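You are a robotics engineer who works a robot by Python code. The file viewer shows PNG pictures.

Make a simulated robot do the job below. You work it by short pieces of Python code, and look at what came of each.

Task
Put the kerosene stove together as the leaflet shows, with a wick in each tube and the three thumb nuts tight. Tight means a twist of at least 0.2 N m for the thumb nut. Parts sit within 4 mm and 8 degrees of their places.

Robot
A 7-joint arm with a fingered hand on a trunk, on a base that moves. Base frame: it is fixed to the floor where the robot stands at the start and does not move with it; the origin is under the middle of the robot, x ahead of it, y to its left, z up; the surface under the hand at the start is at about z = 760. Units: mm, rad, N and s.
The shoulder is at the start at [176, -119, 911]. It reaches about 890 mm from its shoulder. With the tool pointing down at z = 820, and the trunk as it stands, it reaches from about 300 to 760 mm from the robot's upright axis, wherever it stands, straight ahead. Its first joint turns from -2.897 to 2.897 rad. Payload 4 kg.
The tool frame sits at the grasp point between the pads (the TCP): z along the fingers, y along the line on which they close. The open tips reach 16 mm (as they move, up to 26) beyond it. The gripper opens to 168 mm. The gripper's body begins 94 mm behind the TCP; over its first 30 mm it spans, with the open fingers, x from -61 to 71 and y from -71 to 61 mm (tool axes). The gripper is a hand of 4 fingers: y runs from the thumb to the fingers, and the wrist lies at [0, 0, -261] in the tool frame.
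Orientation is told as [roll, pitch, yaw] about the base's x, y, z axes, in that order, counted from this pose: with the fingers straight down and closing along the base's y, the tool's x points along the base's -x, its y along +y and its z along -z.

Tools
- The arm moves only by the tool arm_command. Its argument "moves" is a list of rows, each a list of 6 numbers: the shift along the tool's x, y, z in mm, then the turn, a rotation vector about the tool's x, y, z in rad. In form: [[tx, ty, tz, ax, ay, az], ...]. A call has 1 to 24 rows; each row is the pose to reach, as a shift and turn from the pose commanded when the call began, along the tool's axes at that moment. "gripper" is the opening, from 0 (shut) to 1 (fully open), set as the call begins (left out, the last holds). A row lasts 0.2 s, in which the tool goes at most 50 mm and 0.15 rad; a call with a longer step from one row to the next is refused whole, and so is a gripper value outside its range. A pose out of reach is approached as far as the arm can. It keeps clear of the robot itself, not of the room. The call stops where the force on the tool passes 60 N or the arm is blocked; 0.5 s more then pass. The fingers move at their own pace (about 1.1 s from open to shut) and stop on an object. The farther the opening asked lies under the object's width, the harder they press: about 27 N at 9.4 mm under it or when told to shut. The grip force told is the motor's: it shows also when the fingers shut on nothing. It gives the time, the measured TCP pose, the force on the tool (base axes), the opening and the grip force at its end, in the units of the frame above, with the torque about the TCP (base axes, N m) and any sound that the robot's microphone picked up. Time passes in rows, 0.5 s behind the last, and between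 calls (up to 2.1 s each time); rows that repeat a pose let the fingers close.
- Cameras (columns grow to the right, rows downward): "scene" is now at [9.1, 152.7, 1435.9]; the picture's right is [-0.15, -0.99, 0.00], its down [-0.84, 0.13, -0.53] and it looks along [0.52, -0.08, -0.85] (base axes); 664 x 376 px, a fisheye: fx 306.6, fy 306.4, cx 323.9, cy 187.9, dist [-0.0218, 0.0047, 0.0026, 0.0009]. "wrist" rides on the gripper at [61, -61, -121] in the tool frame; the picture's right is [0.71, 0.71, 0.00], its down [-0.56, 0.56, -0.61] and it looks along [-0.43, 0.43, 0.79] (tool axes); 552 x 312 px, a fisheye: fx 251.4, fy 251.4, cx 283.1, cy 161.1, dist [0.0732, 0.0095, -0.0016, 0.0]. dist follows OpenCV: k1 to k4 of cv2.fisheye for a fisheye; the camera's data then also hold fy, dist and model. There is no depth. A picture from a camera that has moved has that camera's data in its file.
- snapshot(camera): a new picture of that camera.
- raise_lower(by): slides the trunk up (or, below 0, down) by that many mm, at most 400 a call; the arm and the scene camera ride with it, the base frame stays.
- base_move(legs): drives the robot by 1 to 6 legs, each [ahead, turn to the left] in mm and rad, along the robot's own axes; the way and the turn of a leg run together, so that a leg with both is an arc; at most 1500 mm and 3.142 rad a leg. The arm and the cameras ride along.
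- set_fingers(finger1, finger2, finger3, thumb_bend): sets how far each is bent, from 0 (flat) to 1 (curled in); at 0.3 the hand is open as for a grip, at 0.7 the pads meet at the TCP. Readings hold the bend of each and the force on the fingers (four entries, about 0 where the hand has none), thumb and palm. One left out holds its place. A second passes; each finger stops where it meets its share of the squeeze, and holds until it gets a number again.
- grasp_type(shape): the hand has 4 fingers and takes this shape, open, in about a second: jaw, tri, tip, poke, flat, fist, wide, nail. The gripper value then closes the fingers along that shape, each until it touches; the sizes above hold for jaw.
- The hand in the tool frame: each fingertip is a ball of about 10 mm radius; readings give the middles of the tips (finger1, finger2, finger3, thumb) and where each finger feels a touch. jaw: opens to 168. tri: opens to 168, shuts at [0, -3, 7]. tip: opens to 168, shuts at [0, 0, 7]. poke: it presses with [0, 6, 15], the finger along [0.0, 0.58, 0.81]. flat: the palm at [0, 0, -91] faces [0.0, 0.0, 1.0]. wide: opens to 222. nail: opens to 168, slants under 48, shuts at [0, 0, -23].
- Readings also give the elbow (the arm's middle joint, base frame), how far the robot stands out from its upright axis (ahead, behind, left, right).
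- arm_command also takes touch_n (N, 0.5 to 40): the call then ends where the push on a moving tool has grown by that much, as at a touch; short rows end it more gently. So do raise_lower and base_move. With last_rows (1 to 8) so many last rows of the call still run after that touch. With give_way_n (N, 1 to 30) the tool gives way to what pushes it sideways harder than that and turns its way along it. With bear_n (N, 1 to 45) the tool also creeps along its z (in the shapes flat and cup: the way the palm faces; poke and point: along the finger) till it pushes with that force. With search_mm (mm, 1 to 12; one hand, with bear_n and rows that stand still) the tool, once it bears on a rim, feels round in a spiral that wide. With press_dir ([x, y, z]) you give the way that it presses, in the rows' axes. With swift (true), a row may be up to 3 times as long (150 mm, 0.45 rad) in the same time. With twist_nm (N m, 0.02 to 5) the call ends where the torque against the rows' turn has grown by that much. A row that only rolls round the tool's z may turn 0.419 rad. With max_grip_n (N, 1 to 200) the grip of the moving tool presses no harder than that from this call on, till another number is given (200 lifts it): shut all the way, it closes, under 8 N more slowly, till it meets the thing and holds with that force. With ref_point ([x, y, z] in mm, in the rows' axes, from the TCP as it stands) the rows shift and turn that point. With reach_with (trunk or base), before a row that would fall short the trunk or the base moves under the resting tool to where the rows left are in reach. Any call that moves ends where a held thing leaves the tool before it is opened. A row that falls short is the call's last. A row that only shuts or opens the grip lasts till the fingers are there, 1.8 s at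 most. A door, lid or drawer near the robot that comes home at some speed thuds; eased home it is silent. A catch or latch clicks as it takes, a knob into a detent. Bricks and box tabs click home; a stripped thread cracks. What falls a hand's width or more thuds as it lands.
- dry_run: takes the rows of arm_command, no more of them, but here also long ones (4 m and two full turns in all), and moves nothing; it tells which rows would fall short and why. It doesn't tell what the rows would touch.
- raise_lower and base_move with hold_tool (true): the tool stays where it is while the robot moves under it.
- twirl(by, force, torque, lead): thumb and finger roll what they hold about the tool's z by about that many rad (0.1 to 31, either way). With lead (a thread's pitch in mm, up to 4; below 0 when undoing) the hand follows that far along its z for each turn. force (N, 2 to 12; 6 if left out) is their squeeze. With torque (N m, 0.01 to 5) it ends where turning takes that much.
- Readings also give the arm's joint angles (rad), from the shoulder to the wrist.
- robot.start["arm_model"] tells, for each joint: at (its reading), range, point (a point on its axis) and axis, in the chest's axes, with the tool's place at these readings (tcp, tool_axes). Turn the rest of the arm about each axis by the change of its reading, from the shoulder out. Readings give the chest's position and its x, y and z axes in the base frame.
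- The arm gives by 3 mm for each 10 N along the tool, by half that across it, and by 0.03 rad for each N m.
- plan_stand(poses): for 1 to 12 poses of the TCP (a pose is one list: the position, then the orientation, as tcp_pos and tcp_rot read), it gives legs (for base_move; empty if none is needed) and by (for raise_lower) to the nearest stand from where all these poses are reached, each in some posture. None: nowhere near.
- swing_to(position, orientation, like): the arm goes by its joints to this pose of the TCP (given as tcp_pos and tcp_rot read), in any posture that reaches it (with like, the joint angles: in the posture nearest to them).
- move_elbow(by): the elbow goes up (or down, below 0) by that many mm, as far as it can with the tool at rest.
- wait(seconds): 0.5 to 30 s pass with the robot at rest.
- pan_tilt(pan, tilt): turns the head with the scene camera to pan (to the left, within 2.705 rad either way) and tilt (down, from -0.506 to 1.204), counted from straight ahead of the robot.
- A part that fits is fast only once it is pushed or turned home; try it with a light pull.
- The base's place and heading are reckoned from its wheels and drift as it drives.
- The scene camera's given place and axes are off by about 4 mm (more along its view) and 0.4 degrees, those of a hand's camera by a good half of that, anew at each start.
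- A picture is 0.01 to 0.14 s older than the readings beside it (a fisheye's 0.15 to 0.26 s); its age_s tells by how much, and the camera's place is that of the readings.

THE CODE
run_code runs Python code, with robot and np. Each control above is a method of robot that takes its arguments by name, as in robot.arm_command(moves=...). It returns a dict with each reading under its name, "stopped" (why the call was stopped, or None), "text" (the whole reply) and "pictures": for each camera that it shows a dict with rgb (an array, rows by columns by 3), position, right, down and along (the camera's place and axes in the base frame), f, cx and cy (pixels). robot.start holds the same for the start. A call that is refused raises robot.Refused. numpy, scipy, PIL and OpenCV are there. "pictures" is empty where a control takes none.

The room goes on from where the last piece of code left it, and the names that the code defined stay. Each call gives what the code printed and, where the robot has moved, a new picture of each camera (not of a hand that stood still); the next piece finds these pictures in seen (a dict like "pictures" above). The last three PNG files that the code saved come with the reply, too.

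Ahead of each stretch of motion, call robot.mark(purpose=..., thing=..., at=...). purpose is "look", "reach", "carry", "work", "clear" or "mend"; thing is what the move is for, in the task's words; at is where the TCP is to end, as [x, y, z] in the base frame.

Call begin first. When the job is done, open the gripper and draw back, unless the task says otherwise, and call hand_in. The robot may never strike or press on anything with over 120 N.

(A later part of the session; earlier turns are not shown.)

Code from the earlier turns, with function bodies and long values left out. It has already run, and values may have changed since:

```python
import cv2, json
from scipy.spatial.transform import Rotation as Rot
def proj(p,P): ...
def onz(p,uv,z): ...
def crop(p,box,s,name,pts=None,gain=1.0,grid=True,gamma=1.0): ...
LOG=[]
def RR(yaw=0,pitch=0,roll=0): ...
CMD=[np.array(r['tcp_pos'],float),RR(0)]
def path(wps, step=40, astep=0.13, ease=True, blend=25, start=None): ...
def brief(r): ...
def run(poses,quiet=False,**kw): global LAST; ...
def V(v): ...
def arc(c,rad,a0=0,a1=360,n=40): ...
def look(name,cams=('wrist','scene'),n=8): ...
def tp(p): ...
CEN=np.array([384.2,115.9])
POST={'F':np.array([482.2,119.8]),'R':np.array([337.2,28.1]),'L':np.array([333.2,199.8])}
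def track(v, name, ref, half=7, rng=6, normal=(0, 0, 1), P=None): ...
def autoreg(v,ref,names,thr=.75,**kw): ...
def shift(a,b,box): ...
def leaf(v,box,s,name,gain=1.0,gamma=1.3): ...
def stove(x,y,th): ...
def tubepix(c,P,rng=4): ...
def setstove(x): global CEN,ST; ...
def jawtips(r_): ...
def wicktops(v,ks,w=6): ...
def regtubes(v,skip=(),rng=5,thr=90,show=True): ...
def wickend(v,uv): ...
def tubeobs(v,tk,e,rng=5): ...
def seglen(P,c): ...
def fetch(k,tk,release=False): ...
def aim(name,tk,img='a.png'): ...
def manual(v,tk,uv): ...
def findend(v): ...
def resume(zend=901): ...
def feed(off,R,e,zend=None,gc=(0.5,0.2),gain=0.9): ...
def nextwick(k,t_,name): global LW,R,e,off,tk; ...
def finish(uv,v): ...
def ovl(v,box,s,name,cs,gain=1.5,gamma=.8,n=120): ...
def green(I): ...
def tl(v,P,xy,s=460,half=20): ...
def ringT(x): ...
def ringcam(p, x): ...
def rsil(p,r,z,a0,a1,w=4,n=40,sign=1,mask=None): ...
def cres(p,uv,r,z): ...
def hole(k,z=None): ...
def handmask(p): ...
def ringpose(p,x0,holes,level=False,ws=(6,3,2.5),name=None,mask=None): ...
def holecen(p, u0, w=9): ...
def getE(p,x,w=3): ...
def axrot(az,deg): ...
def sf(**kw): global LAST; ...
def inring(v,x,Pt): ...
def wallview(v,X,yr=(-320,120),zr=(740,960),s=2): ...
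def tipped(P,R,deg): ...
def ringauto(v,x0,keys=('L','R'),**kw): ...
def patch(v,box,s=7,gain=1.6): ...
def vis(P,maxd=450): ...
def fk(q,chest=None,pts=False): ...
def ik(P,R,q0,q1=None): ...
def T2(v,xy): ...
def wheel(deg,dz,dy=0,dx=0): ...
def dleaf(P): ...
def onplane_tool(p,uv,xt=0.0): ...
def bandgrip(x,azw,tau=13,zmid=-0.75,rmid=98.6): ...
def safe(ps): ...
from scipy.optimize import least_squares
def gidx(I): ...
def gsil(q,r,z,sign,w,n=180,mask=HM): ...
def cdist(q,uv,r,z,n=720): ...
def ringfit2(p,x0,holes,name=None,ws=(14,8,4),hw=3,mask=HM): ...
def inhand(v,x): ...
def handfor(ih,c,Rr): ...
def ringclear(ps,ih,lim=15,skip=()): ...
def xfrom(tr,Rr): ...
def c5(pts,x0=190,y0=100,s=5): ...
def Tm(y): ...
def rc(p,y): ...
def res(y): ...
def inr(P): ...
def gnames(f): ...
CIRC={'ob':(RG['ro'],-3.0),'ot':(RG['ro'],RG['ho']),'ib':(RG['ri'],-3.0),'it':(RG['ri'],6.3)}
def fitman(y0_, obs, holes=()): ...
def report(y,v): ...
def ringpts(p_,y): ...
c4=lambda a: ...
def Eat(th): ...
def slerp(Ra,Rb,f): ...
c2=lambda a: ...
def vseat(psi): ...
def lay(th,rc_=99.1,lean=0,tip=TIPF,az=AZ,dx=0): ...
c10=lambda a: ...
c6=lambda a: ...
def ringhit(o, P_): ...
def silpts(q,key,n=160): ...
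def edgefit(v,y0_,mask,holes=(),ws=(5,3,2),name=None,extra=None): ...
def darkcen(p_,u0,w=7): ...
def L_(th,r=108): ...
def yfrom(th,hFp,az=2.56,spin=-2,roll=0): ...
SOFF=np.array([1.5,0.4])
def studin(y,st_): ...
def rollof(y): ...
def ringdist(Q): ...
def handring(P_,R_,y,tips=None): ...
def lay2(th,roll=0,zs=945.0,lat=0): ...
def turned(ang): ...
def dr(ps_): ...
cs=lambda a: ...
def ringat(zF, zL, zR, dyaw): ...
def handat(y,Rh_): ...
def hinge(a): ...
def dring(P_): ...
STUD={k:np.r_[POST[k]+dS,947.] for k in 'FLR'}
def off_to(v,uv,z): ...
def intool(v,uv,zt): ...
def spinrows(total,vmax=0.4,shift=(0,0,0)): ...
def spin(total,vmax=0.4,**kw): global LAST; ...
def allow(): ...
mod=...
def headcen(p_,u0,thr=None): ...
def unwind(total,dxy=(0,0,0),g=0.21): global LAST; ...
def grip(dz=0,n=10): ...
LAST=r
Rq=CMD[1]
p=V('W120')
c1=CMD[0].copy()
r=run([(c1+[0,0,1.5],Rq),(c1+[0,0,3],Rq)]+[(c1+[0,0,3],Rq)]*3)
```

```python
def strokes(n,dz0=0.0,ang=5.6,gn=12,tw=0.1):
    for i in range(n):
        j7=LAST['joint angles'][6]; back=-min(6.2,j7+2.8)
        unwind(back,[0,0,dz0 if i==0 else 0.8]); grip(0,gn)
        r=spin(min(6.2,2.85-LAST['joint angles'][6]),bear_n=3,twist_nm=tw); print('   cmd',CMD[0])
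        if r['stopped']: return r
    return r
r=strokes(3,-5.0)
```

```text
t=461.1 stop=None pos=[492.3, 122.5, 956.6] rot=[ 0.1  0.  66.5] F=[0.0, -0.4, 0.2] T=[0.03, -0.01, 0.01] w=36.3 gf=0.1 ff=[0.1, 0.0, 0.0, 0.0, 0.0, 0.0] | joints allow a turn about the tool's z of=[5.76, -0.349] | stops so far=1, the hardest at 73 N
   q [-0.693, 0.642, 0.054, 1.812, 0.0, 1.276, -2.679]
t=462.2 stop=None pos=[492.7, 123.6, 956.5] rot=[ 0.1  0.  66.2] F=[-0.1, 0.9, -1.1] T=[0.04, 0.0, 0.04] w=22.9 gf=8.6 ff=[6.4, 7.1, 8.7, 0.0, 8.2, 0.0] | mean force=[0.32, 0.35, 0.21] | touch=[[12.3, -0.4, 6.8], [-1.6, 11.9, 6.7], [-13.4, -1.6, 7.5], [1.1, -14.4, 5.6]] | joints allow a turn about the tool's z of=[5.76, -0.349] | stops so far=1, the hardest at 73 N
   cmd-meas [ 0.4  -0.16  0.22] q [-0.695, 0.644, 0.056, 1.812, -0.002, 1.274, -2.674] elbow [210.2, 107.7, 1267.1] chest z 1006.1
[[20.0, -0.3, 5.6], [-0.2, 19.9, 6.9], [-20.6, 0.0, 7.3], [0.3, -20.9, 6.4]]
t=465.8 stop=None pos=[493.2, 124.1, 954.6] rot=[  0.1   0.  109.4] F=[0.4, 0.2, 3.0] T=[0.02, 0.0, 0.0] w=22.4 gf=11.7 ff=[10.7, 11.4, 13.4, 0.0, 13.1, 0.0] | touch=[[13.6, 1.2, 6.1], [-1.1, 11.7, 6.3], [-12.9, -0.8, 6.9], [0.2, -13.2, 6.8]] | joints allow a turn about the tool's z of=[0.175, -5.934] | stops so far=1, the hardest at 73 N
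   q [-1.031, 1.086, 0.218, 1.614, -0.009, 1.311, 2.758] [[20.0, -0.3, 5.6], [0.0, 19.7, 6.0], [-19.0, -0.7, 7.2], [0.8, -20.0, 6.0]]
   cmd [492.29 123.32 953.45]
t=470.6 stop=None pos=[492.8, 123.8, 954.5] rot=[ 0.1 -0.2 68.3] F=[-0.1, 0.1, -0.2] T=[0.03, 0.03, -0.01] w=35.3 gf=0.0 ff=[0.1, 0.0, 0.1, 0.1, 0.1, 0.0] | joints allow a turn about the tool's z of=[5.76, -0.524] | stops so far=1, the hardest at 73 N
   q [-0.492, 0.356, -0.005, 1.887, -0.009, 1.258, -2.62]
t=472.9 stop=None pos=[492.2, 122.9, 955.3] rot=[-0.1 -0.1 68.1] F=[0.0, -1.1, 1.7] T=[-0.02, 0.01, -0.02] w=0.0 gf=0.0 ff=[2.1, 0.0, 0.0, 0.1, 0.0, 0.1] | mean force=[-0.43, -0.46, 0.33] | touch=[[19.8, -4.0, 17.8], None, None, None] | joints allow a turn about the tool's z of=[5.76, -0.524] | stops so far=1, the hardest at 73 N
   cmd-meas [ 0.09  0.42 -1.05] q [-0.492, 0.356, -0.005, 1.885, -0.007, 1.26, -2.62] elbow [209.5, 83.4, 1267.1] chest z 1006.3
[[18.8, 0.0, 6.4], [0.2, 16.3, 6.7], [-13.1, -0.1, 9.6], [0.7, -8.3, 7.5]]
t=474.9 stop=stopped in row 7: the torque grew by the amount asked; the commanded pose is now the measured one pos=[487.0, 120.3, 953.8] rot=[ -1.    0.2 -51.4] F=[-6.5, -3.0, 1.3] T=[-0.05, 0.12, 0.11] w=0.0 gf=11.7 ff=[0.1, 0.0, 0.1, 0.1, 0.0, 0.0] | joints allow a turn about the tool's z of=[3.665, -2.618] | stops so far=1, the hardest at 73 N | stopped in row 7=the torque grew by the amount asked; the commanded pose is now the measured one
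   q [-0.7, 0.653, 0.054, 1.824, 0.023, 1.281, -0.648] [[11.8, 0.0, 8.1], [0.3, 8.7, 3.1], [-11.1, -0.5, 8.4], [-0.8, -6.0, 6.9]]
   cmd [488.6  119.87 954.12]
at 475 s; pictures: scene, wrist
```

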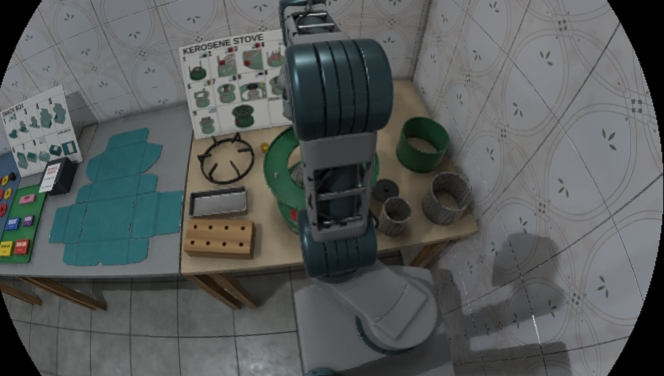

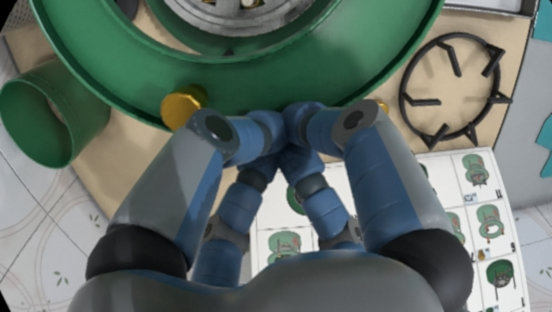

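```python
r=robot.wait(seconds=0.5); LAST=r; print(r['text'])
look('121',n=6)
crop(V('S121'),(230,100,420,260),6,'a.png',gamma=.6,pts=proj(V('S121'),mod)+SOFF)
crop(V('W121'),(0,0,552,312),2,'b.png',gamma=.7,pts=proj(V('W121'),mod))
for tx in LOG[-4:]: print('----'); print(' | '.join(l for l in tx.split('\n') if not l.startswith(('chest axes','head','trunk','shape','bend','fingertips'))))
```

```text
time_s: 475.5
tcp_pos: [488.1, 120.0, 953.3]
tcp_rot: [-0.013, 0.003, -0.901]
force: [-4.2, 0.8, 1.6]
mean force: [-4.55, -1.02, 1.09]
ft_torque: [0.01, 0.09, 0.08]
gripper_width: 0.0
finger_force: 12.0
shape: jaw
bend: [0.68, 0.71, 0.68, 0.7]
finger forces: [0.1, 0.0, 0.1, 0.1, 0.0, 0.0]
fingertips: [[11.8, 0.0, 8.1], [-0.6, 8.2, 3.1], [-11.0, -0.1, 9.1], [-0.7, -5.9, 5.6]]
joint angles: [-0.7, 0.656, 0.052, 1.826, 0.017, 1.279, -0.641]
elbow: [209.1, 108.8, 1265.7]
trunk travel left (down, up): [-491.0, 99.0]
robot x, y, heading: [-31.4, 1.5, 0.003]
stands out: [577.0, 255.0, 267.0, 267.0]
chest position: [-29.4, -0.8, 1006.3]
chest axes: [[1.0, 0.001, 0.0004], [-0.001, 1.0, -0.0001], [-0.0004, 0.0001, 1.0]]
head pan, tilt: [-0.148, 1.012]
stops so far: 1, the hardest at 73 N
121 cmd [488.6  119.87 954.12] read [488.1 120.  953.3] cam [487.1  119.37 953.82] [ -0.86   0.27 -51.63]
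----
time_s: 465.8 | tcp_pos: [493.2, 124.1, 954.6] | tcp_rot: [0.001, 0.0, 1.909] | force: [0.4, 0.2, 3.0] | ft_torque: [0.02, 0.0, 0.0] | gripper_width: 22.4 | finger_force: 11.7 | finger forces: [10.7, 11.4, 13.4, 0.0, 13.1, 0.0] | touch: [[13.6, 1.2, 6.1], [-1.1, 11.7, 6.3], [-12.9, -0.8, 6.9], [0.2, -13.2, 6.8]] | joint angles: [-1.031, 1.086, 0.218, 1.614, -0.009, 1.311, 2.758] | elbow: [209.7, 140.3, 1253.3] | joints allow a turn about the tool's z of: [0.175, -5.934] | robot x, y, heading: [-31.5, 1.5, 0.001] | stands out: [627.0, 255.0, 267.0, 267.0] | chest position: [-29.2, -0.8, 1006.3] | stops so far: 1, the hardest at 73 N
----
time_s: 470.6 | tcp_pos: [492.8, 123.8, 954.5] | tcp_rot: [0.001, -0.004, 1.192] | force: [-0.1, 0.1, -0.2] | ft_torque: [0.03, 0.03, -0.01] | gripper_width: 35.3 | finger_force: 0.0 | finger forces: [0.1, 0.0, 0.1, 0.1, 0.1, 0.0] | joint angles: [-0.492, 0.356, -0.005, 1.887, -0.009, 1.258, -2.62] | elbow: [209.5, 83.4, 1267.1] | joints allow a turn about the tool's z of: [5.76, -0.524] | robot x, y, heading: [-31.5, 1.5, 0.001] | stands out: [596.0, 255.0, 267.0, 267.0] | chest position: [-29.1, -0.8, 1006.3] | stops so far: 1, the hardest at 73 N
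----
time_s: 472.9 | tcp_pos: [492.2, 122.9, 955.3] | tcp_rot: [-0.001, -0.001, 1.189] | force: [0.0, -1.1, 1.7] | mean force: [-0.43, -0.46, 0.33] | ft_torque: [-0.02, 0.01, -0.02] | gripper_width: 0.0 | finger_force: 0.0 | finger forces: [2.1, 0.0, 0.0, 0.1, 0.0, 0.1] | touch: [[19.8, -4.0, 17.8], -, -, -] | joint angles: [-0.492, 0.356, -0.005, 1.885, -0.007, 1.26, -2.62] | elbow: [209.5, 83.4, 1267.1] | joints allow a turn about the tool's z of: [5.76, -0.524] | robot x, y, heading: [-31.5, 1.5, 0.001] | stands out: [579.0, 255.0, 267.0, 267.0] | chest position: [-29.2, -1.0, 1006.3] | stops so far: 1, the hardest at 73 N
----
time_s: 474.9 | tcp_pos: [487.0, 120.3, 953.8] | tcp_rot: [-0.017, 0.003, -0.897] | force: [-6.5, -3.0, 1.3] | ft_torque: [-0.05, 0.12, 0.11] | gripper_width: 0.0 | finger_force: 11.7 | finger forces: [0.1, 0.0, 0.1, 0.1, 0.0, 0.0] | joint angles: [-0.7, 0.653, 0.054, 1.824, 0.023, 1.281, -0.648] | elbow: [208.6, 110.2, 1264.7] | joints allow a turn about the tool's z of: [3.665, -2.618] | robot x, y, heading: [-31.5, 1.5, 0.003] | stands out: [577.0, 255.0, 267.0, 267.0] | chest position: [-29.7, -1.0, 1006.2] | stops so far: 1, the hardest at 73 N | stopped in row 7: the torque grew by the amount asked; the commanded pose is now the measured one
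at 475 s; pictures: scene, wrist, a.png, b.png
```

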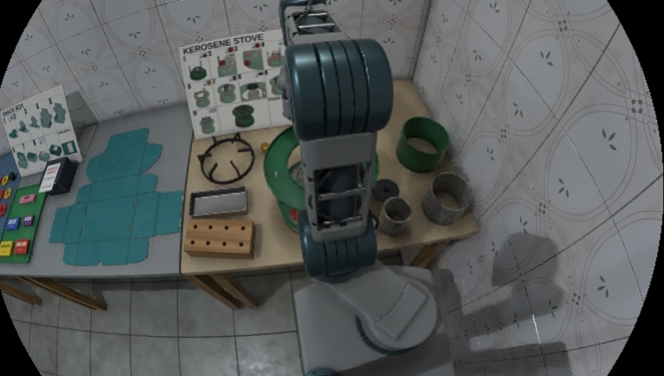

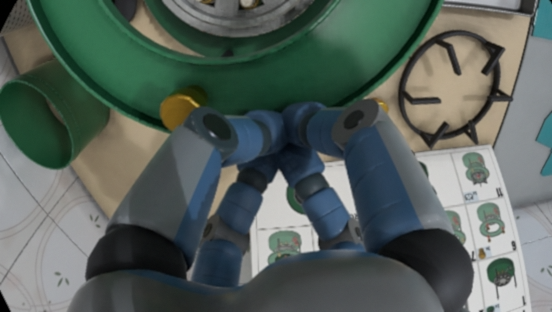

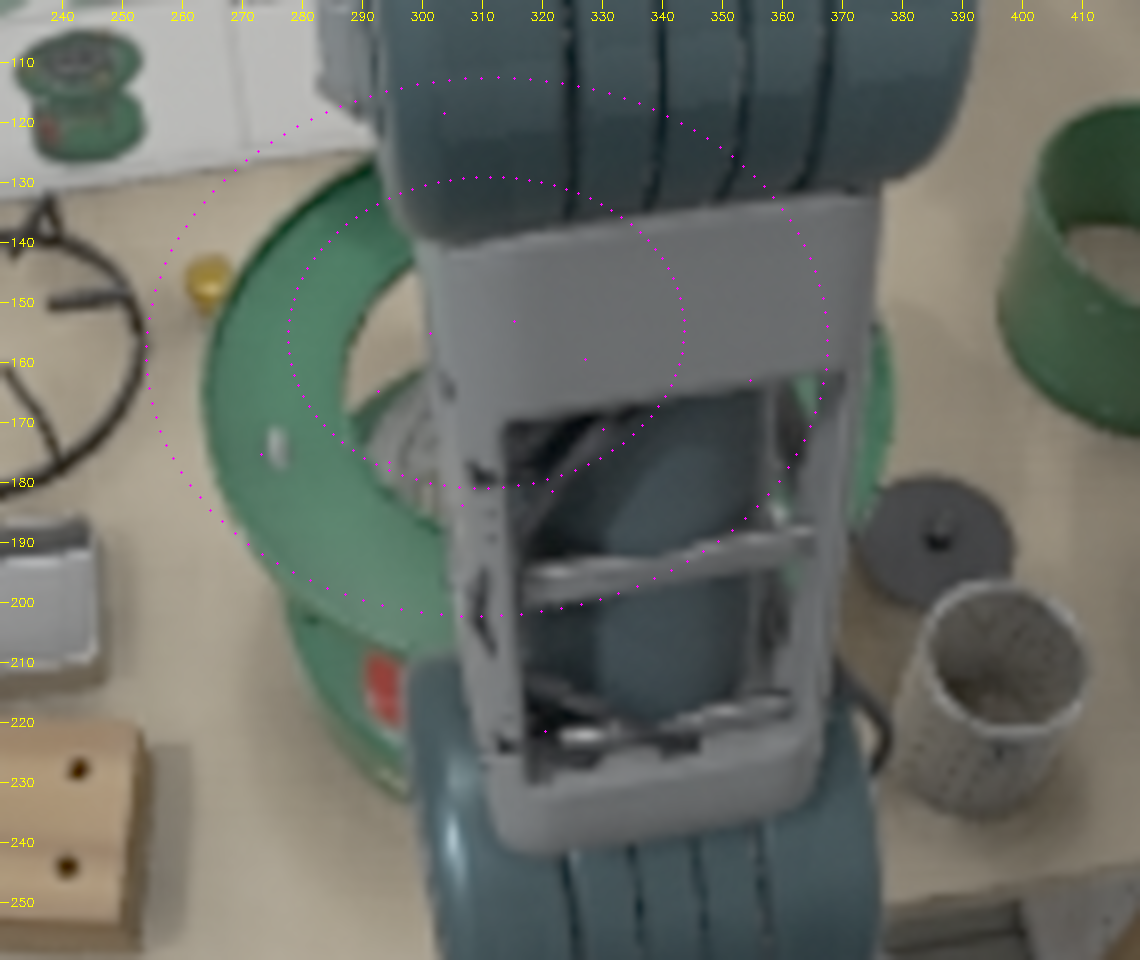

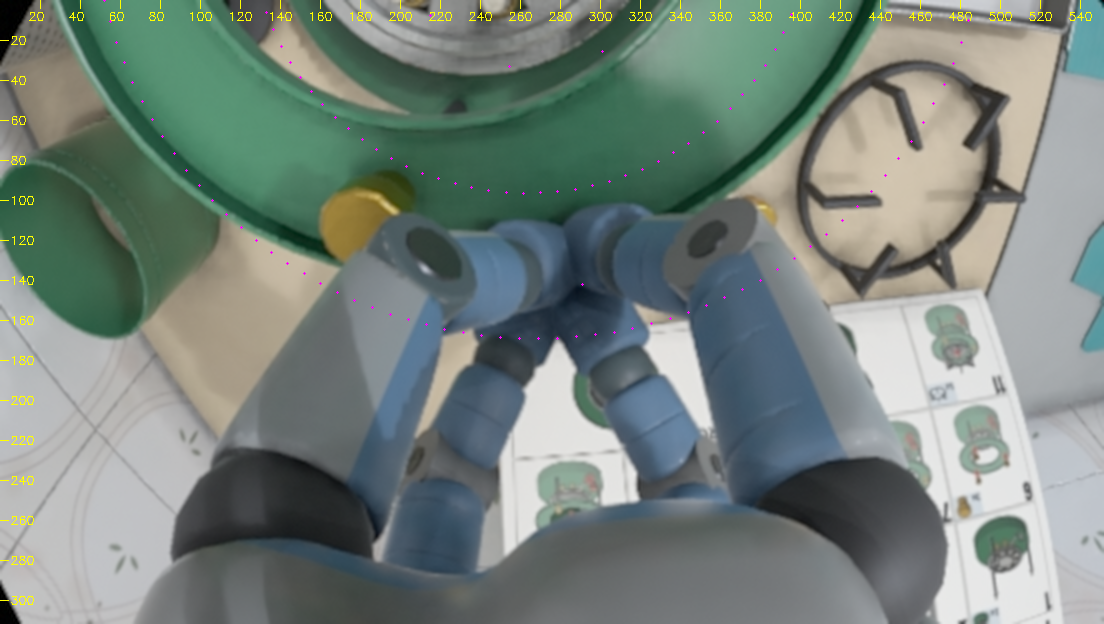

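```python
p=V('W121'); HM8=np.zeros((312,552),np.uint8)
cv2.fillPoly(HM8,[np.array([(150,95),(200,82),(215,104),(290,100),(325,98),(390,92),(420,160),(480,240),(480,312),(60,312),(110,210)],np.int32)],1)
cb=lambda a:c5(a,0,0,2); cs=lambda a:c5(a,230,100,6)-SOFF
y121=fitman(np.r_[367,99,929,0,0,-0.3],[('W121','ot',cb([(58,0),(85,80),(140,160),(230,228),(320,262),(680,203),(760,155),(830,90),(878,10)]),1),('W121','it',cb([(265,55),(330,100),(420,117),(520,108),(610,66),(665,10)]),1),('S121','ot',cs([(370,157),(280,215),(220,310),(203,400),(225,510),(890,400),(875,500)]),.7)])
report(y121,'W121')
y121=edgefit('W121',y121,HM8,ws=(3,2),name='a.png'); report(y121,'W121')
crop(p,(150,70,230,140),13,'b.png',gamma=.6)
print('L stud in scene',onz(V('S121'),cs([(276,437)])[0],947),'R',onz(V('S121'),cs([(778,510)])[0],947))
```

```text
rms 2.47 max 9.01
centre [365.4 102.6 927.2] tilt 4.0 normal az 111.8 lowest [318.8 216.7 915.7] at ring az 117
[[117.3, 17.0, 17.3], [130.5, 13.6, 21.4], [128.9, 7.9, 14.7], [118.4, 10.2, 18.9]]
in tool: centre [  62.2 -105.4   28.5] normal [ 0.07  0.   -1.  ] twist 4.1
{'ot': 21, 'ib': 13} med 0.67 holes []
centre [367.   98.  921.7] tilt 4.6 normal az -168.1 lowest [246.7  71.8 908.7] at ring az 186
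[[118.3, 8.9, 14.7], [131.4, 5.3, 18.5], [128.8, 359.5, 12.8], [118.8, 2.2, 17.2]]
in tool: centre [  57.6 -106.9   34.1] normal [ 0.04 -0.09 -1.  ] twist 2.3
L stud in scene [342.91 198.73 947.  ] R [289.91  34.62 947.  ]
at 475 s; pictures: a.png, b.png
```

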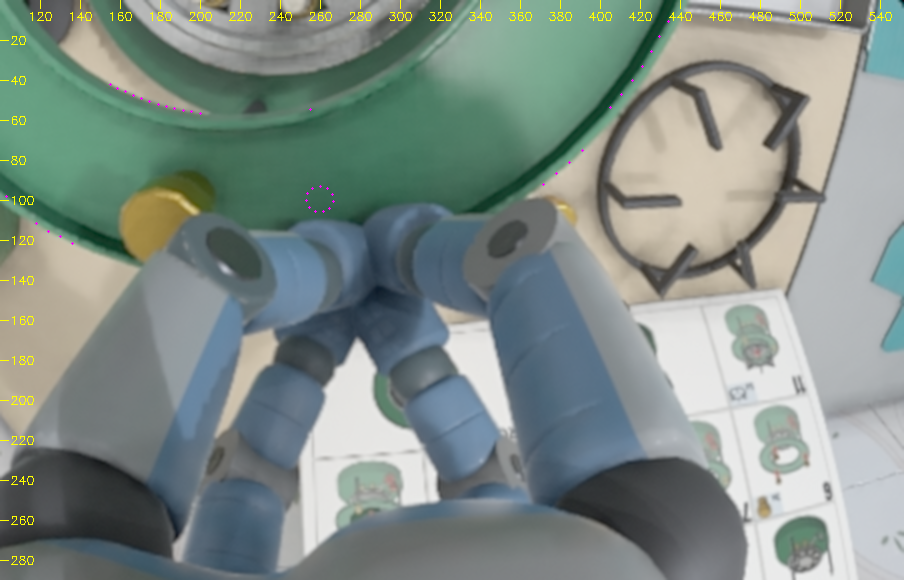

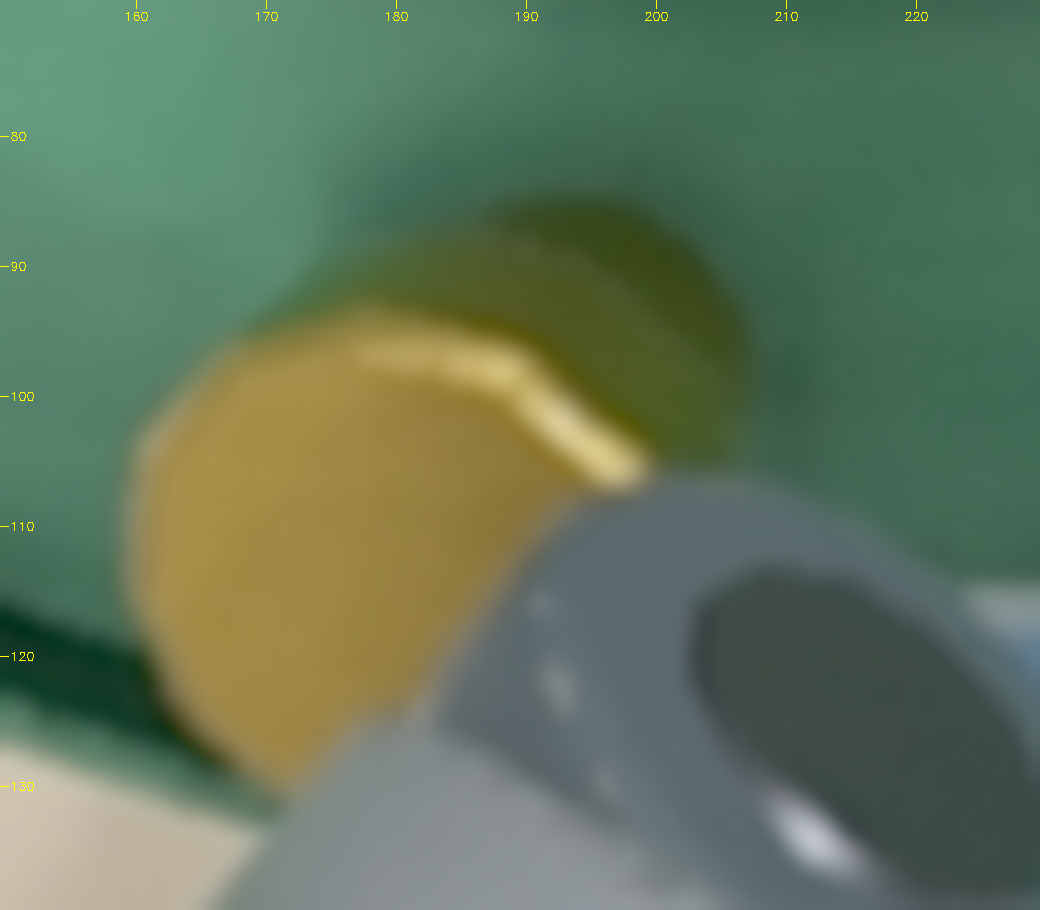

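```python
crop(p,(0,0,276,156),4,'a.png',gamma=.6); crop(p,(276,0,552,156),4,'b.png',gamma=.6)
```

```text
at 475 s; pictures: a.png, b.png
```

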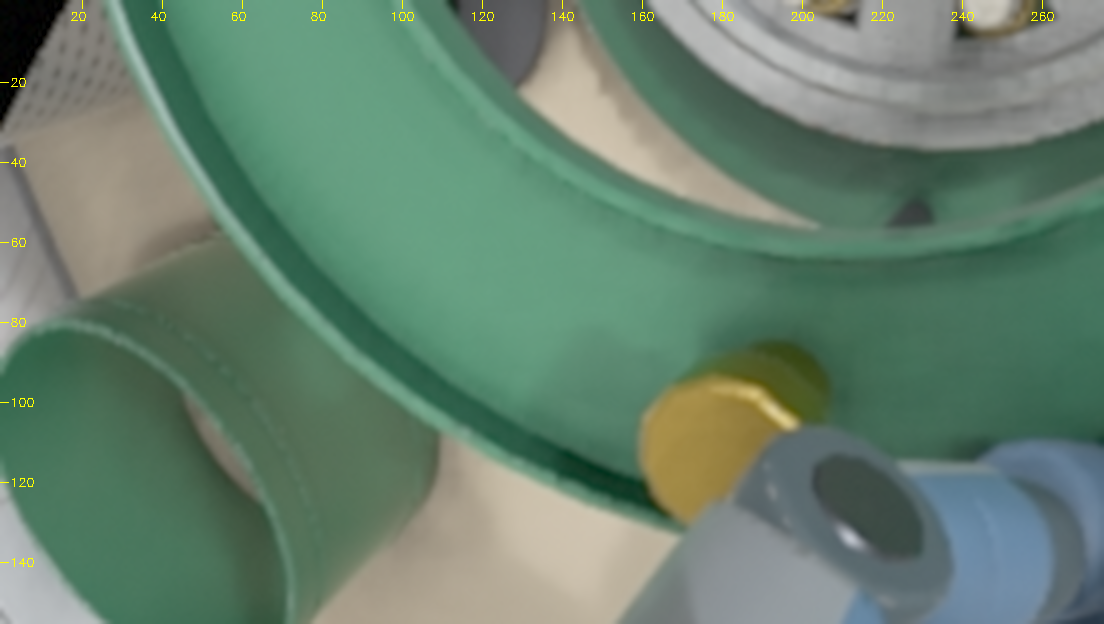

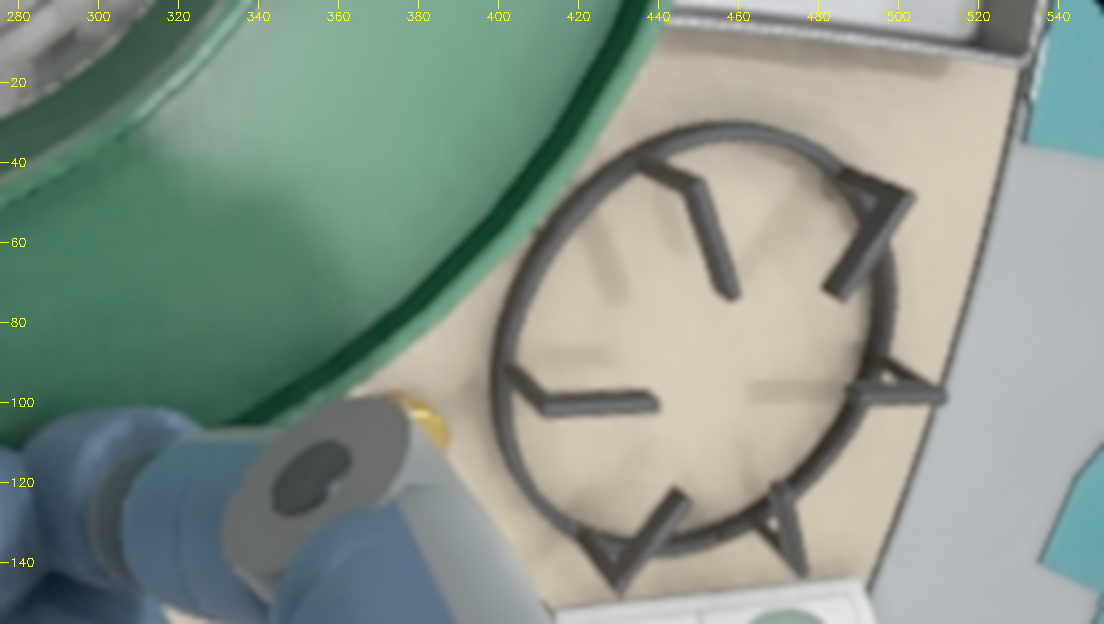

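```python
ca=lambda a:c5(a,0,0,4); cb=lambda a:c5(a,276,0,4)
ot_=np.vstack([ca([(106,10),(140,100),(215,230),(300,328),(440,432),(560,491),(665,531)]),cb([(360,388),(450,312),(535,228),(600,143),(662,35)])])
ib_=np.vstack([ca([(450,10),(520,90),(600,153),(700,202),(820,226),(960,222),(1080,187)]),cb([(60,156),(140,95),(205,20)])])
def f(z): q=rc(p,np.r_[z,0,0,0]); return np.r_[cdist(q,ot_,*CIRC['ot']),cdist(q,ib_,*CIRC['ib'])]
s=least_squares(f,[366,101,928.]); c121=s.x; print(c121,s.fun.round(1)); t_,R_=tp(p); print('tcp',t_)
c13=lambda a:c5(a,150,70,13)
hd=c13([(135,440),(122,540),(140,650),(200,750),(280,795),(190,385),(260,335),(380,310),(510,350),(600,420)]); ft=c13([(520,205),(590,198),(670,235),(730,300),(750,370),(735,440)]); hb=c13([(330,262),(440,222),(520,235),(620,290)])
def g(w):
    q=rc(p,np.r_[w[0],w[1],0,0,0,0]); return np.r_[cdist(q,hd,12.3,w[2]),cdist(q,ft,w[4],w[3]),cdist(q,hb,12.3,w[5]),3*(np.hypot(w[0]-c121[0],w[1]-c121[1])-99.1)]
s=least_squares(g,[460,70,955,931,9,944]); print('nut x,y,top,foot z,foot r,head bottom',s.x.round(1),s.fun.round(1)); print('azimuth',np.degrees(np.arctan2(s.x[1]-c121[1],s.x[0]-c121[0])))
```

```text
[365.47  99.7  931.5 ] [ 0.3 -0.6 -1.5 -1.3  0.5  1.9  1.5  0.8  1.2  0.2 -0.2 -0.4 -1.1 -0.2 -0.  -0.1  0.6  0.3  0.5 -2.1 -1.6 -0.3]
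tcp [487.1  119.37 953.82]
nut x,y,top,foot z,foot r,head bottom [458.5  66.3 954.8 930.5   9.2 943.6] [-0.9 -0.4 -1.  -1.6 -0.5  0.1 -0.3 -1.2 -1.4 -1.5  1.2  0.2 -0.1 -0.6 -0.6 -0.2  0.7 -0.2 -0.1  0.1 -0.7]
azimuth -19.75472474217372
at 475 s; pictures: none, as the robot has not moved
```

```python
def shoulder(q,chest): 
    c=np.array(chest); j1=c+[60,0,-159.7]; a=-q[0]; return j1, j1+166*np.array([np.cos(a),np.sin(a),0])+[0,0,80]
tl_=[]
for v in ('S98','S104','S101'):
    p_=V(v); j1,j2=shoulder(p_['q'],p_['chest']); print(v,j1.round(),j2.round())
    pts=np.vstack([arc(j2,50,0,360,60),arc(j1+[0,0,80],70,0,360,60),[j2,j2+[0,0,80]]])
    crop(p_,(230,170,470,376),4,v+'.png',gamma=.6,pts=proj(p_,pts)+SOFF)
crop(V('W102'),(0,0,200,130),5,'S101.png',gamma=.6)
```

```text
S98 [ 31.   1. 842.] [192.  43. 922.]
S104 [ 31.   1. 841.] [-64. 136. 921.]
S101 [ 31.   1. 842.] [185.  64. 922.]
at 475 s; pictures: S98.png, S104.png, S101.png
```

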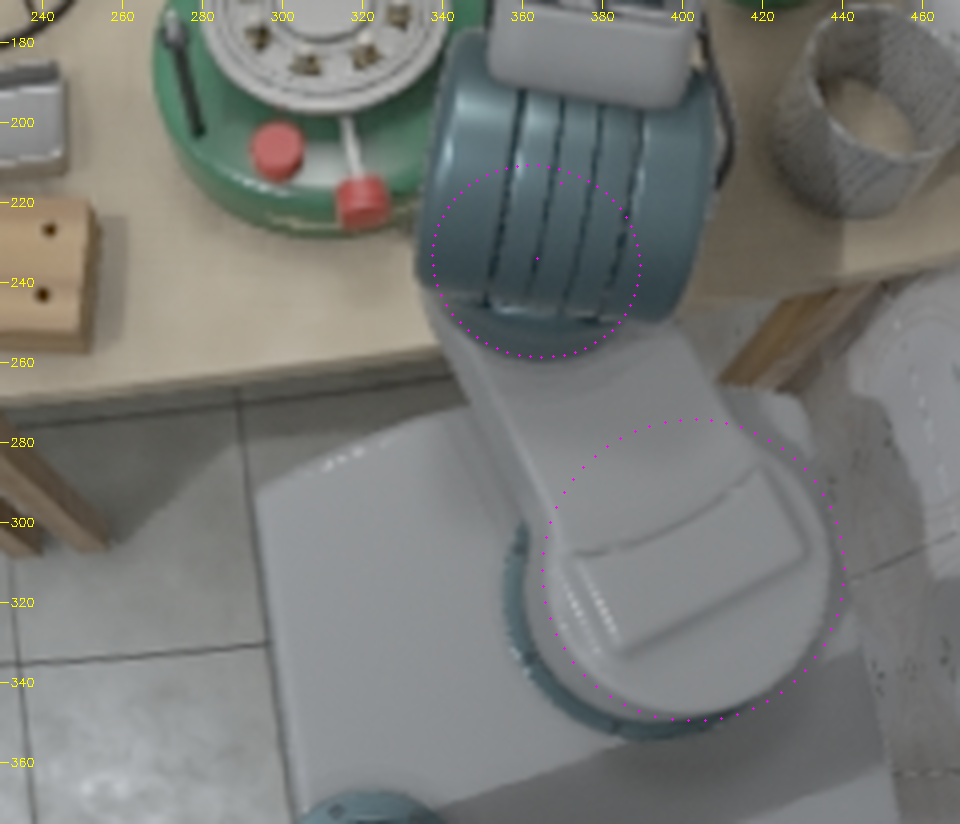

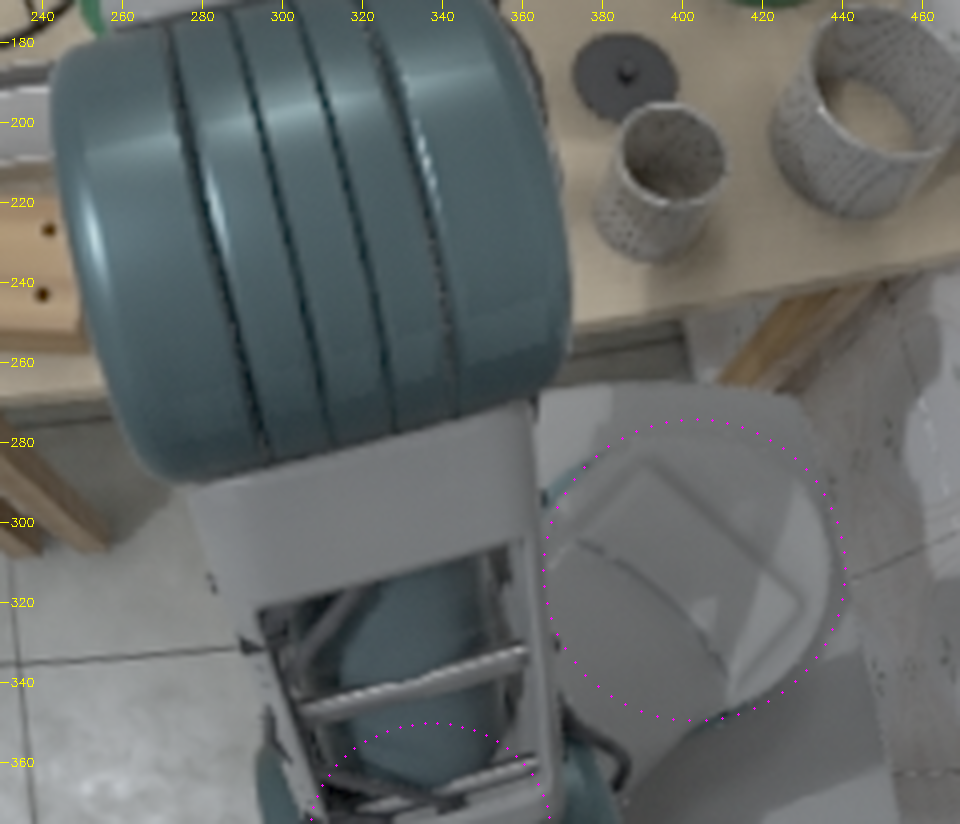

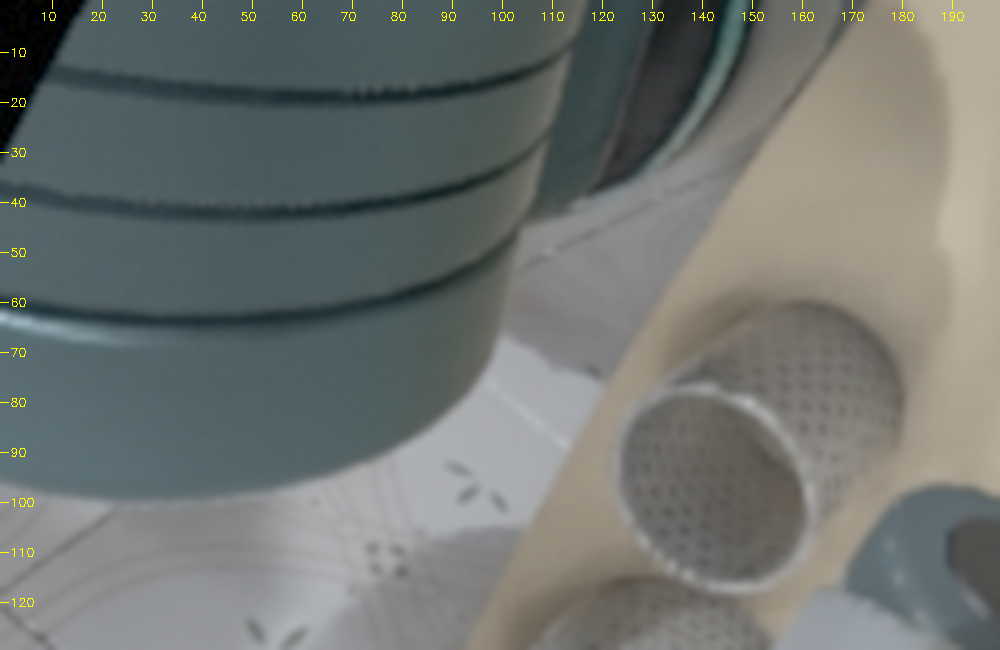

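```python
def newstove(c,azdeg):
    CEN[:]=c
    for k,a in (('F',0),('L',120),('R',240)):
        STUD[k]=np.r_[CEN+99.15*np.array([np.cos(np.radians(azdeg+a)),np.sin(np.radians(azdeg+a))]),947.]; POST[k][:]=STUD[k][:2]
    global SAZ; SAZ=azdeg
newstove([365.0,100.3],-19.0); print(STUD)
c1=CMD[0].copy(); Rq=CMD[1]
NF=np.array([458.5,66.5])
ps=path([(c1+[0,0,14],Rq),(c1+[-4,-6,34],RR(-45)),((NF[0],NF[1],988),RR(40)),((NF[0],NF[1],980),RR(48))],step=14,astep=0.14,blend=8)
print(len(ps),dr(ps))
if safe(ps):
    robot.mark(purpose='mend',thing='thumb nut',at=[458,66,957])
    r=run(ps[:3]); r=run(ps[3:]+[ps[-1]],gripper=0.21)
    look('122',n=6); p=V('W122'); crop(p,(240,90,320,180),10,'a.png',gamma=.6)
```

```text
{'F': array([458.75,  68.02, 947.  ]), 'L': array([346.08, 197.63, 947.  ]), 'R': array([290.17,  35.25, 947.  ])}
16 every row is in reach
t=476.6 stop=None pos=[485.0, 115.7, 988.6] rot=[ -0.6  -0.1 -44.6] F=[0.5, -0.7, 0.3] T=[0.0, 0.01, 0.01] w=0.0 gf=11.9 ff=[0.1, 0.1, 0.1, 0.1, 0.1, 0.1] | joints allow a turn about the tool's z of=[5.061, -2.443] | stops so far=1, the hardest at 73 N
   cmd-meas [-0.41 -1.97 -2.39] q [-0.665, 0.614, 0.007, 1.758, 0.037, 1.384, -0.775] elbow [198.3, 102.8, 1269.0] chest z 1006.3
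t=479.7 stop=None pos=[458.3, 66.3, 979.6] rot=[ 0.1  0.5 48.3] F=[0.5, -0.1, 0.0] T=[0.01, 0.01, 0.01] w=35.3 gf=0.0 ff=[0.1, 0.1, 0.0, 0.0, 0.0, 0.1] | joints allow a turn about the tool's z of=[5.585, -0.698] | stops so far=1, the hardest at 73 N
   cmd-meas [0.2 0.2 0.4] q [-0.375, 0.339, -0.182, 1.981, 0.037, 1.347, -2.41] elbow [171.7, 61.6, 1271.9] chest z 1006.1
122 cmd [458.5  66.5 980. ] read [458.3  66.3 979.6] cam [457.47  67.41 980.21] [-0.16  0.68 48.27]
at 480 s; pictures: scene, wrist, a.png
```

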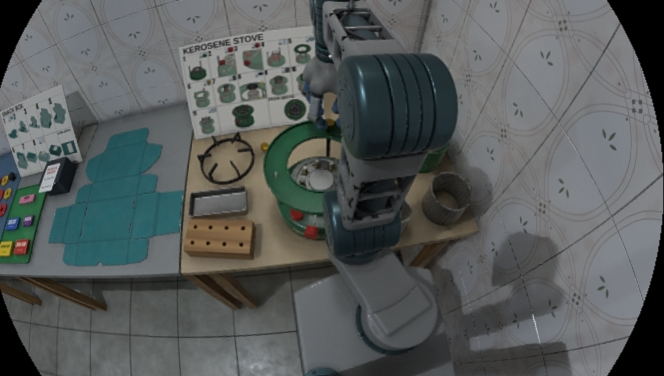

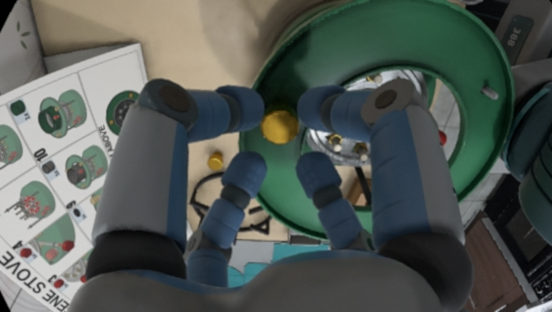

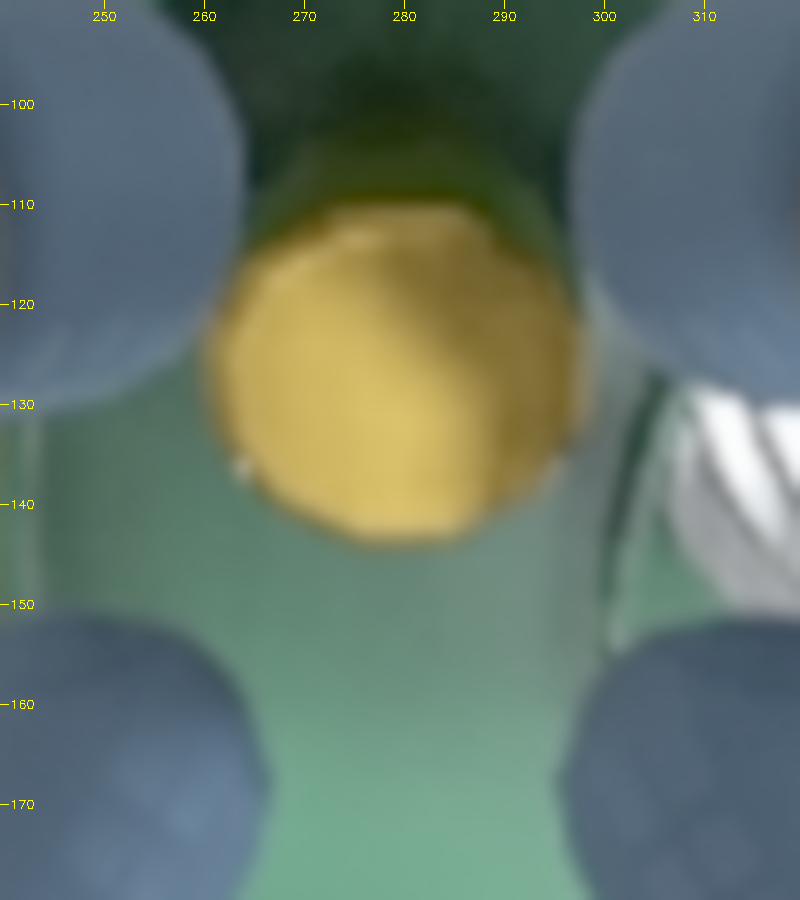

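```python
e=intool('W122',(279.3,127.2),26)[:2]-np.array([-0.6,0.2]); print(e)
c1=CMD[0].copy(); Rq=CMD[1]; dv=Rq@np.r_[e,0]*.7; dv[2]=0
tgt=np.r_[(c1+dv)[:2],957.5]
r=run([(tgt+[0,0,14],Rq),(tgt+[0,0,6],Rq),(tgt+[0,0,1.5],Rq),(tgt,Rq)],touch_n=5)
if not r['stopped']:
    r=grip(0,14)
    look('123',cams=('wrist',),n=4); crop(V('W123'),(240,90,320,180),10,'a.png',gamma=.6)
    if 19<r['gripper_width']<26:
        robot.mark(purpose='work',thing='thumb nut',at=tgt.round().tolist())
        r=spin(2.8-LAST['joint angles'][6],twist_nm=0.1)
```

```text
[-1.48  0.47]
t=481.3 stop=None pos=[458.0, 67.4, 957.0] rot=[ 0.1  0.5 48.2] F=[-0.1, -0.4, -0.3] T=[-0.03, 0.04, 0.01] w=35.3 gf=0.1 ff=[0.0, 0.0, 0.0, 0.0, 0.0, 0.0] | joints allow a turn about the tool's z of=[5.585, -0.698] | stops so far=1, the hardest at 73 N
   cmd-meas [0.94 0.09 0.5 ] q [-0.377, 0.339, -0.168, 2.047, 0.026, 1.269, -2.4] elbow [178.2, 60.7, 1269.4] chest z 1006.1
t=482.5 stop=None pos=[458.2, 67.7, 956.7] rot=[ 0.1  0.5 48.2] F=[-0.7, -0.1, -0.7] T=[0.04, -0.02, -0.05] w=22.3 gf=9.9 ff=[8.4, 8.8, 11.0, 0.1, 8.0, 0.1] | mean force=[-0.04, 0.28, 0.31] | touch=[[11.7, 0.1, 6.0], [0.2, 13.1, 5.9], [-14.0, -0.1, 7.3], [-1.5, -13.8, 6.3]] | joints allow a turn about the tool's z of=[5.585, -0.698] | stops so far=1, the hardest at 73 N
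   cmd-meas [ 0.74 -0.21  0.8 ] q [-0.377, 0.339, -0.168, 2.047, 0.024, 1.269, -2.398] elbow [178.2, 60.7, 1269.4] chest z 1006.1
[[19.1, -0.6, 5.6], [-0.2, 20.3, 6.3], [-19.8, 0.0, 6.8], [-0.3, -20.2, 6.1]]
123 cmd [458.94  67.49 957.5 ] read [458.2  67.7 956.7] cam [457.67  69.09 957.83] [ 0.05  0.59 48.21]
t=486.1 stop=None pos=[459.6, 68.1, 956.6] rot=[  0.5   0.  110.2] F=[-0.7, 2.4, 0.2] T=[0.07, 0.04, 0.05] w=22.0 gf=13.9 ff=[10.9, 12.4, 14.6, 0.0, 11.6, 0.0] | touch=[[11.4, -0.3, 5.4], [0.1, 13.1, 5.1], [-13.7, 0.0, 7.8], [-0.6, -12.8, 6.1]] | joints allow a turn about the tool's z of=[0.349, -5.934] | stops so far=1, the hardest at 73 N
   q [-0.895, 1.077, 0.047, 1.82, 0.014, 1.283, 2.592] [[19.1, -0.6, 5.6], [-0.2, 20.3, 6.3], [-19.8, 0.0, 6.8], [0.4, -19.1, 6.2]]
at 486 s; pictures: scene, wrist, a.png
```

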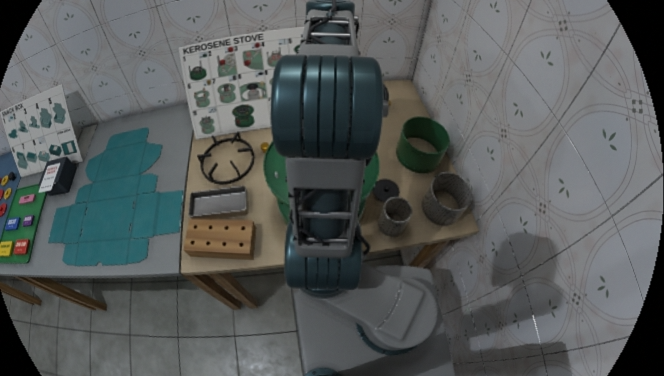

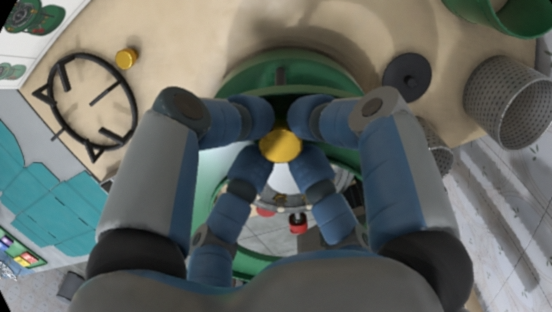

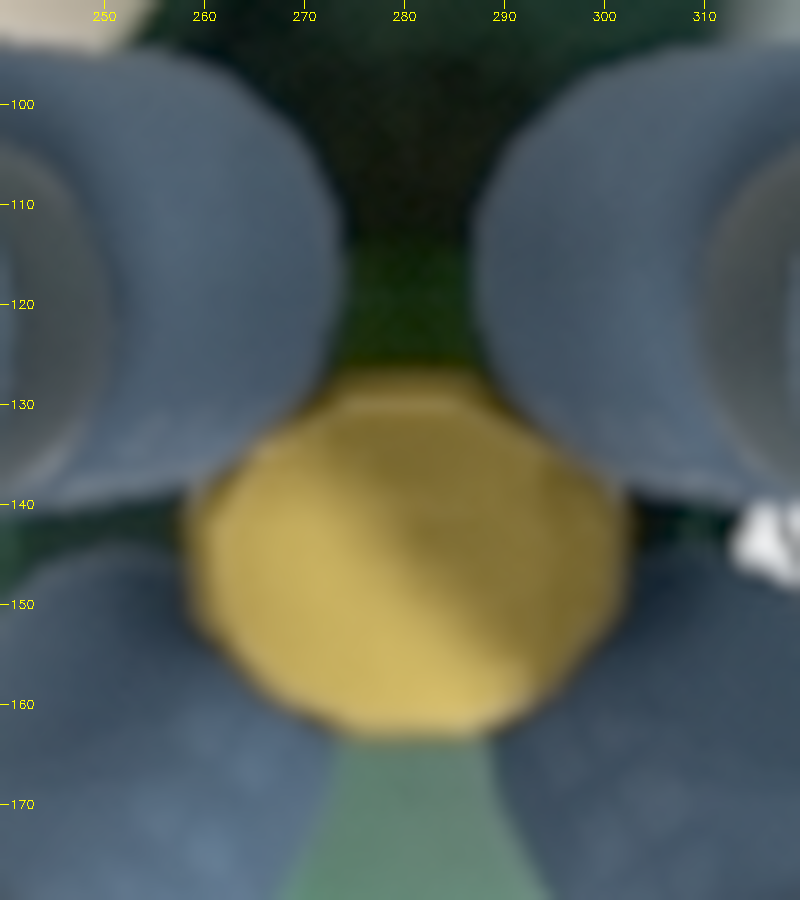

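```python
def unwind(total,dxyz=(0,0,0),g=0.2,lift=5.5):
    global LAST
    R_s=CMD[1]; c=CMD[0].copy(); sh=R_s.T@np.array(dxyz,float); up=R_s.T@np.array([0,0,lift]); F_=lambda v,a:list(map(float,np.r_[v,0,0,a]))
    sp=spinrows(total,0.41,sh+up); rows=[F_(sh*.5+up*.5,0),F_(sh+up,0)]+sp+[F_(sh+up*.4,total),F_(sh,total)]
    r=robot.arm_command(moves=rows,gripper=g); LAST=r; LOG.append(r['text']); brief(r)
    assert not r['stopped'] and 'out of reach' not in r['text']
    CMD[0]=c+np.array(dxyz,float); CMD[1]=R_s@Rot.from_rotvec([0,0,total]).as_matrix(); return r
def stroke(dxyz=(0,0,0),gn=14,tw=0.1,**kw):
    unwind(-min(6.2,LAST['joint angles'][6]+2.75),dxyz); r=grip(0,gn)
    assert 19<r['gripper_width']<26 and min(r['finger forces'][i] for i in (0,1,2,4))>2,'bad grip'
    return spin(min(6.2,2.85-LAST['joint angles'][6]),twist_nm=tw,**kw)
r=stroke([0,0.5,-0.3]); print(CMD[0])
```

```text
t=490.1 stop=None pos=[458.5, 69.3, 956.4] rot=[ 0.3  0.7 56.5] F=[-1.4, 0.0, 0.4] T=[0.04, -0.02, -0.01] w=35.0 gf=0.0 ff=[0.0, 0.1, 0.0, 0.0, 0.0, 0.1] | joints allow a turn about the tool's z of=[5.76, -0.524] | stops so far=1, the hardest at 73 N
t=491.8 stop=None pos=[458.5, 68.8, 956.4] rot=[ 0.2  0.7 56.4] F=[0.5, 2.2, 0.1] T=[0.03, 0.01, 0.0] w=21.8 gf=14.0 ff=[12.7, 13.3, 13.5, 0.0, 12.6, 0.1] | mean force=[0.18, -0.07, 0.17] | touch=[[13.2, 0.4, 5.9], [-0.2, 12.5, 6.3], [-13.0, -0.2, 7.3], [-1.2, -12.7, 5.7]] | joints allow a turn about the tool's z of=[5.76, -0.524] | stops so far=1, the hardest at 73 N
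   cmd-meas [ 0.43 -0.87  1.02] q [-0.353, 0.297, -0.168, 2.051, 0.026, 1.269, -2.525] elbow [176.3, 58.0, 1271.6] chest z 1006.1
[[18.5, 0.1, 6.7], [0.3, 19.4, 6.3], [-19.4, -0.4, 6.6], [-1.0, -20.7, 5.7]]
t=493.5 stop=stopped in row 7: the torque grew by the amount asked; the commanded pose is now the measured one pos=[458.9, 68.5, 956.2] rot=[ -0.3   0.6 -35.6] F=[0.6, 1.8, -0.4] T=[0.04, -0.01, -0.27] w=22.5 gf=14.3 ff=[13.8, 13.9, 12.7, 0.0, 13.1, 0.1] | touch=[[12.9, -0.3, 6.1], [-0.6, 13.3, 6.1], [-12.6, 0.1, 4.9], [-0.7, -13.0, 6.2]] | joints allow a turn about the tool's z of=[4.189, -2.269] | stops so far=1, the hardest at 73 N | stopped in row 7=the torque grew by the amount asked; the commanded pose is now the measured one
   q [-0.557, 0.627, -0.11, 1.993, -0.002, 1.267, -1.018] [[19.7, -0.2, 6.1], [0.3, 19.4, 6.3], [-19.4, -0.4, 6.6], [-0.3, -19.0, 6.1]]
[458.84  68.75 955.77]
at 493 s; pictures: scene, wrist
```

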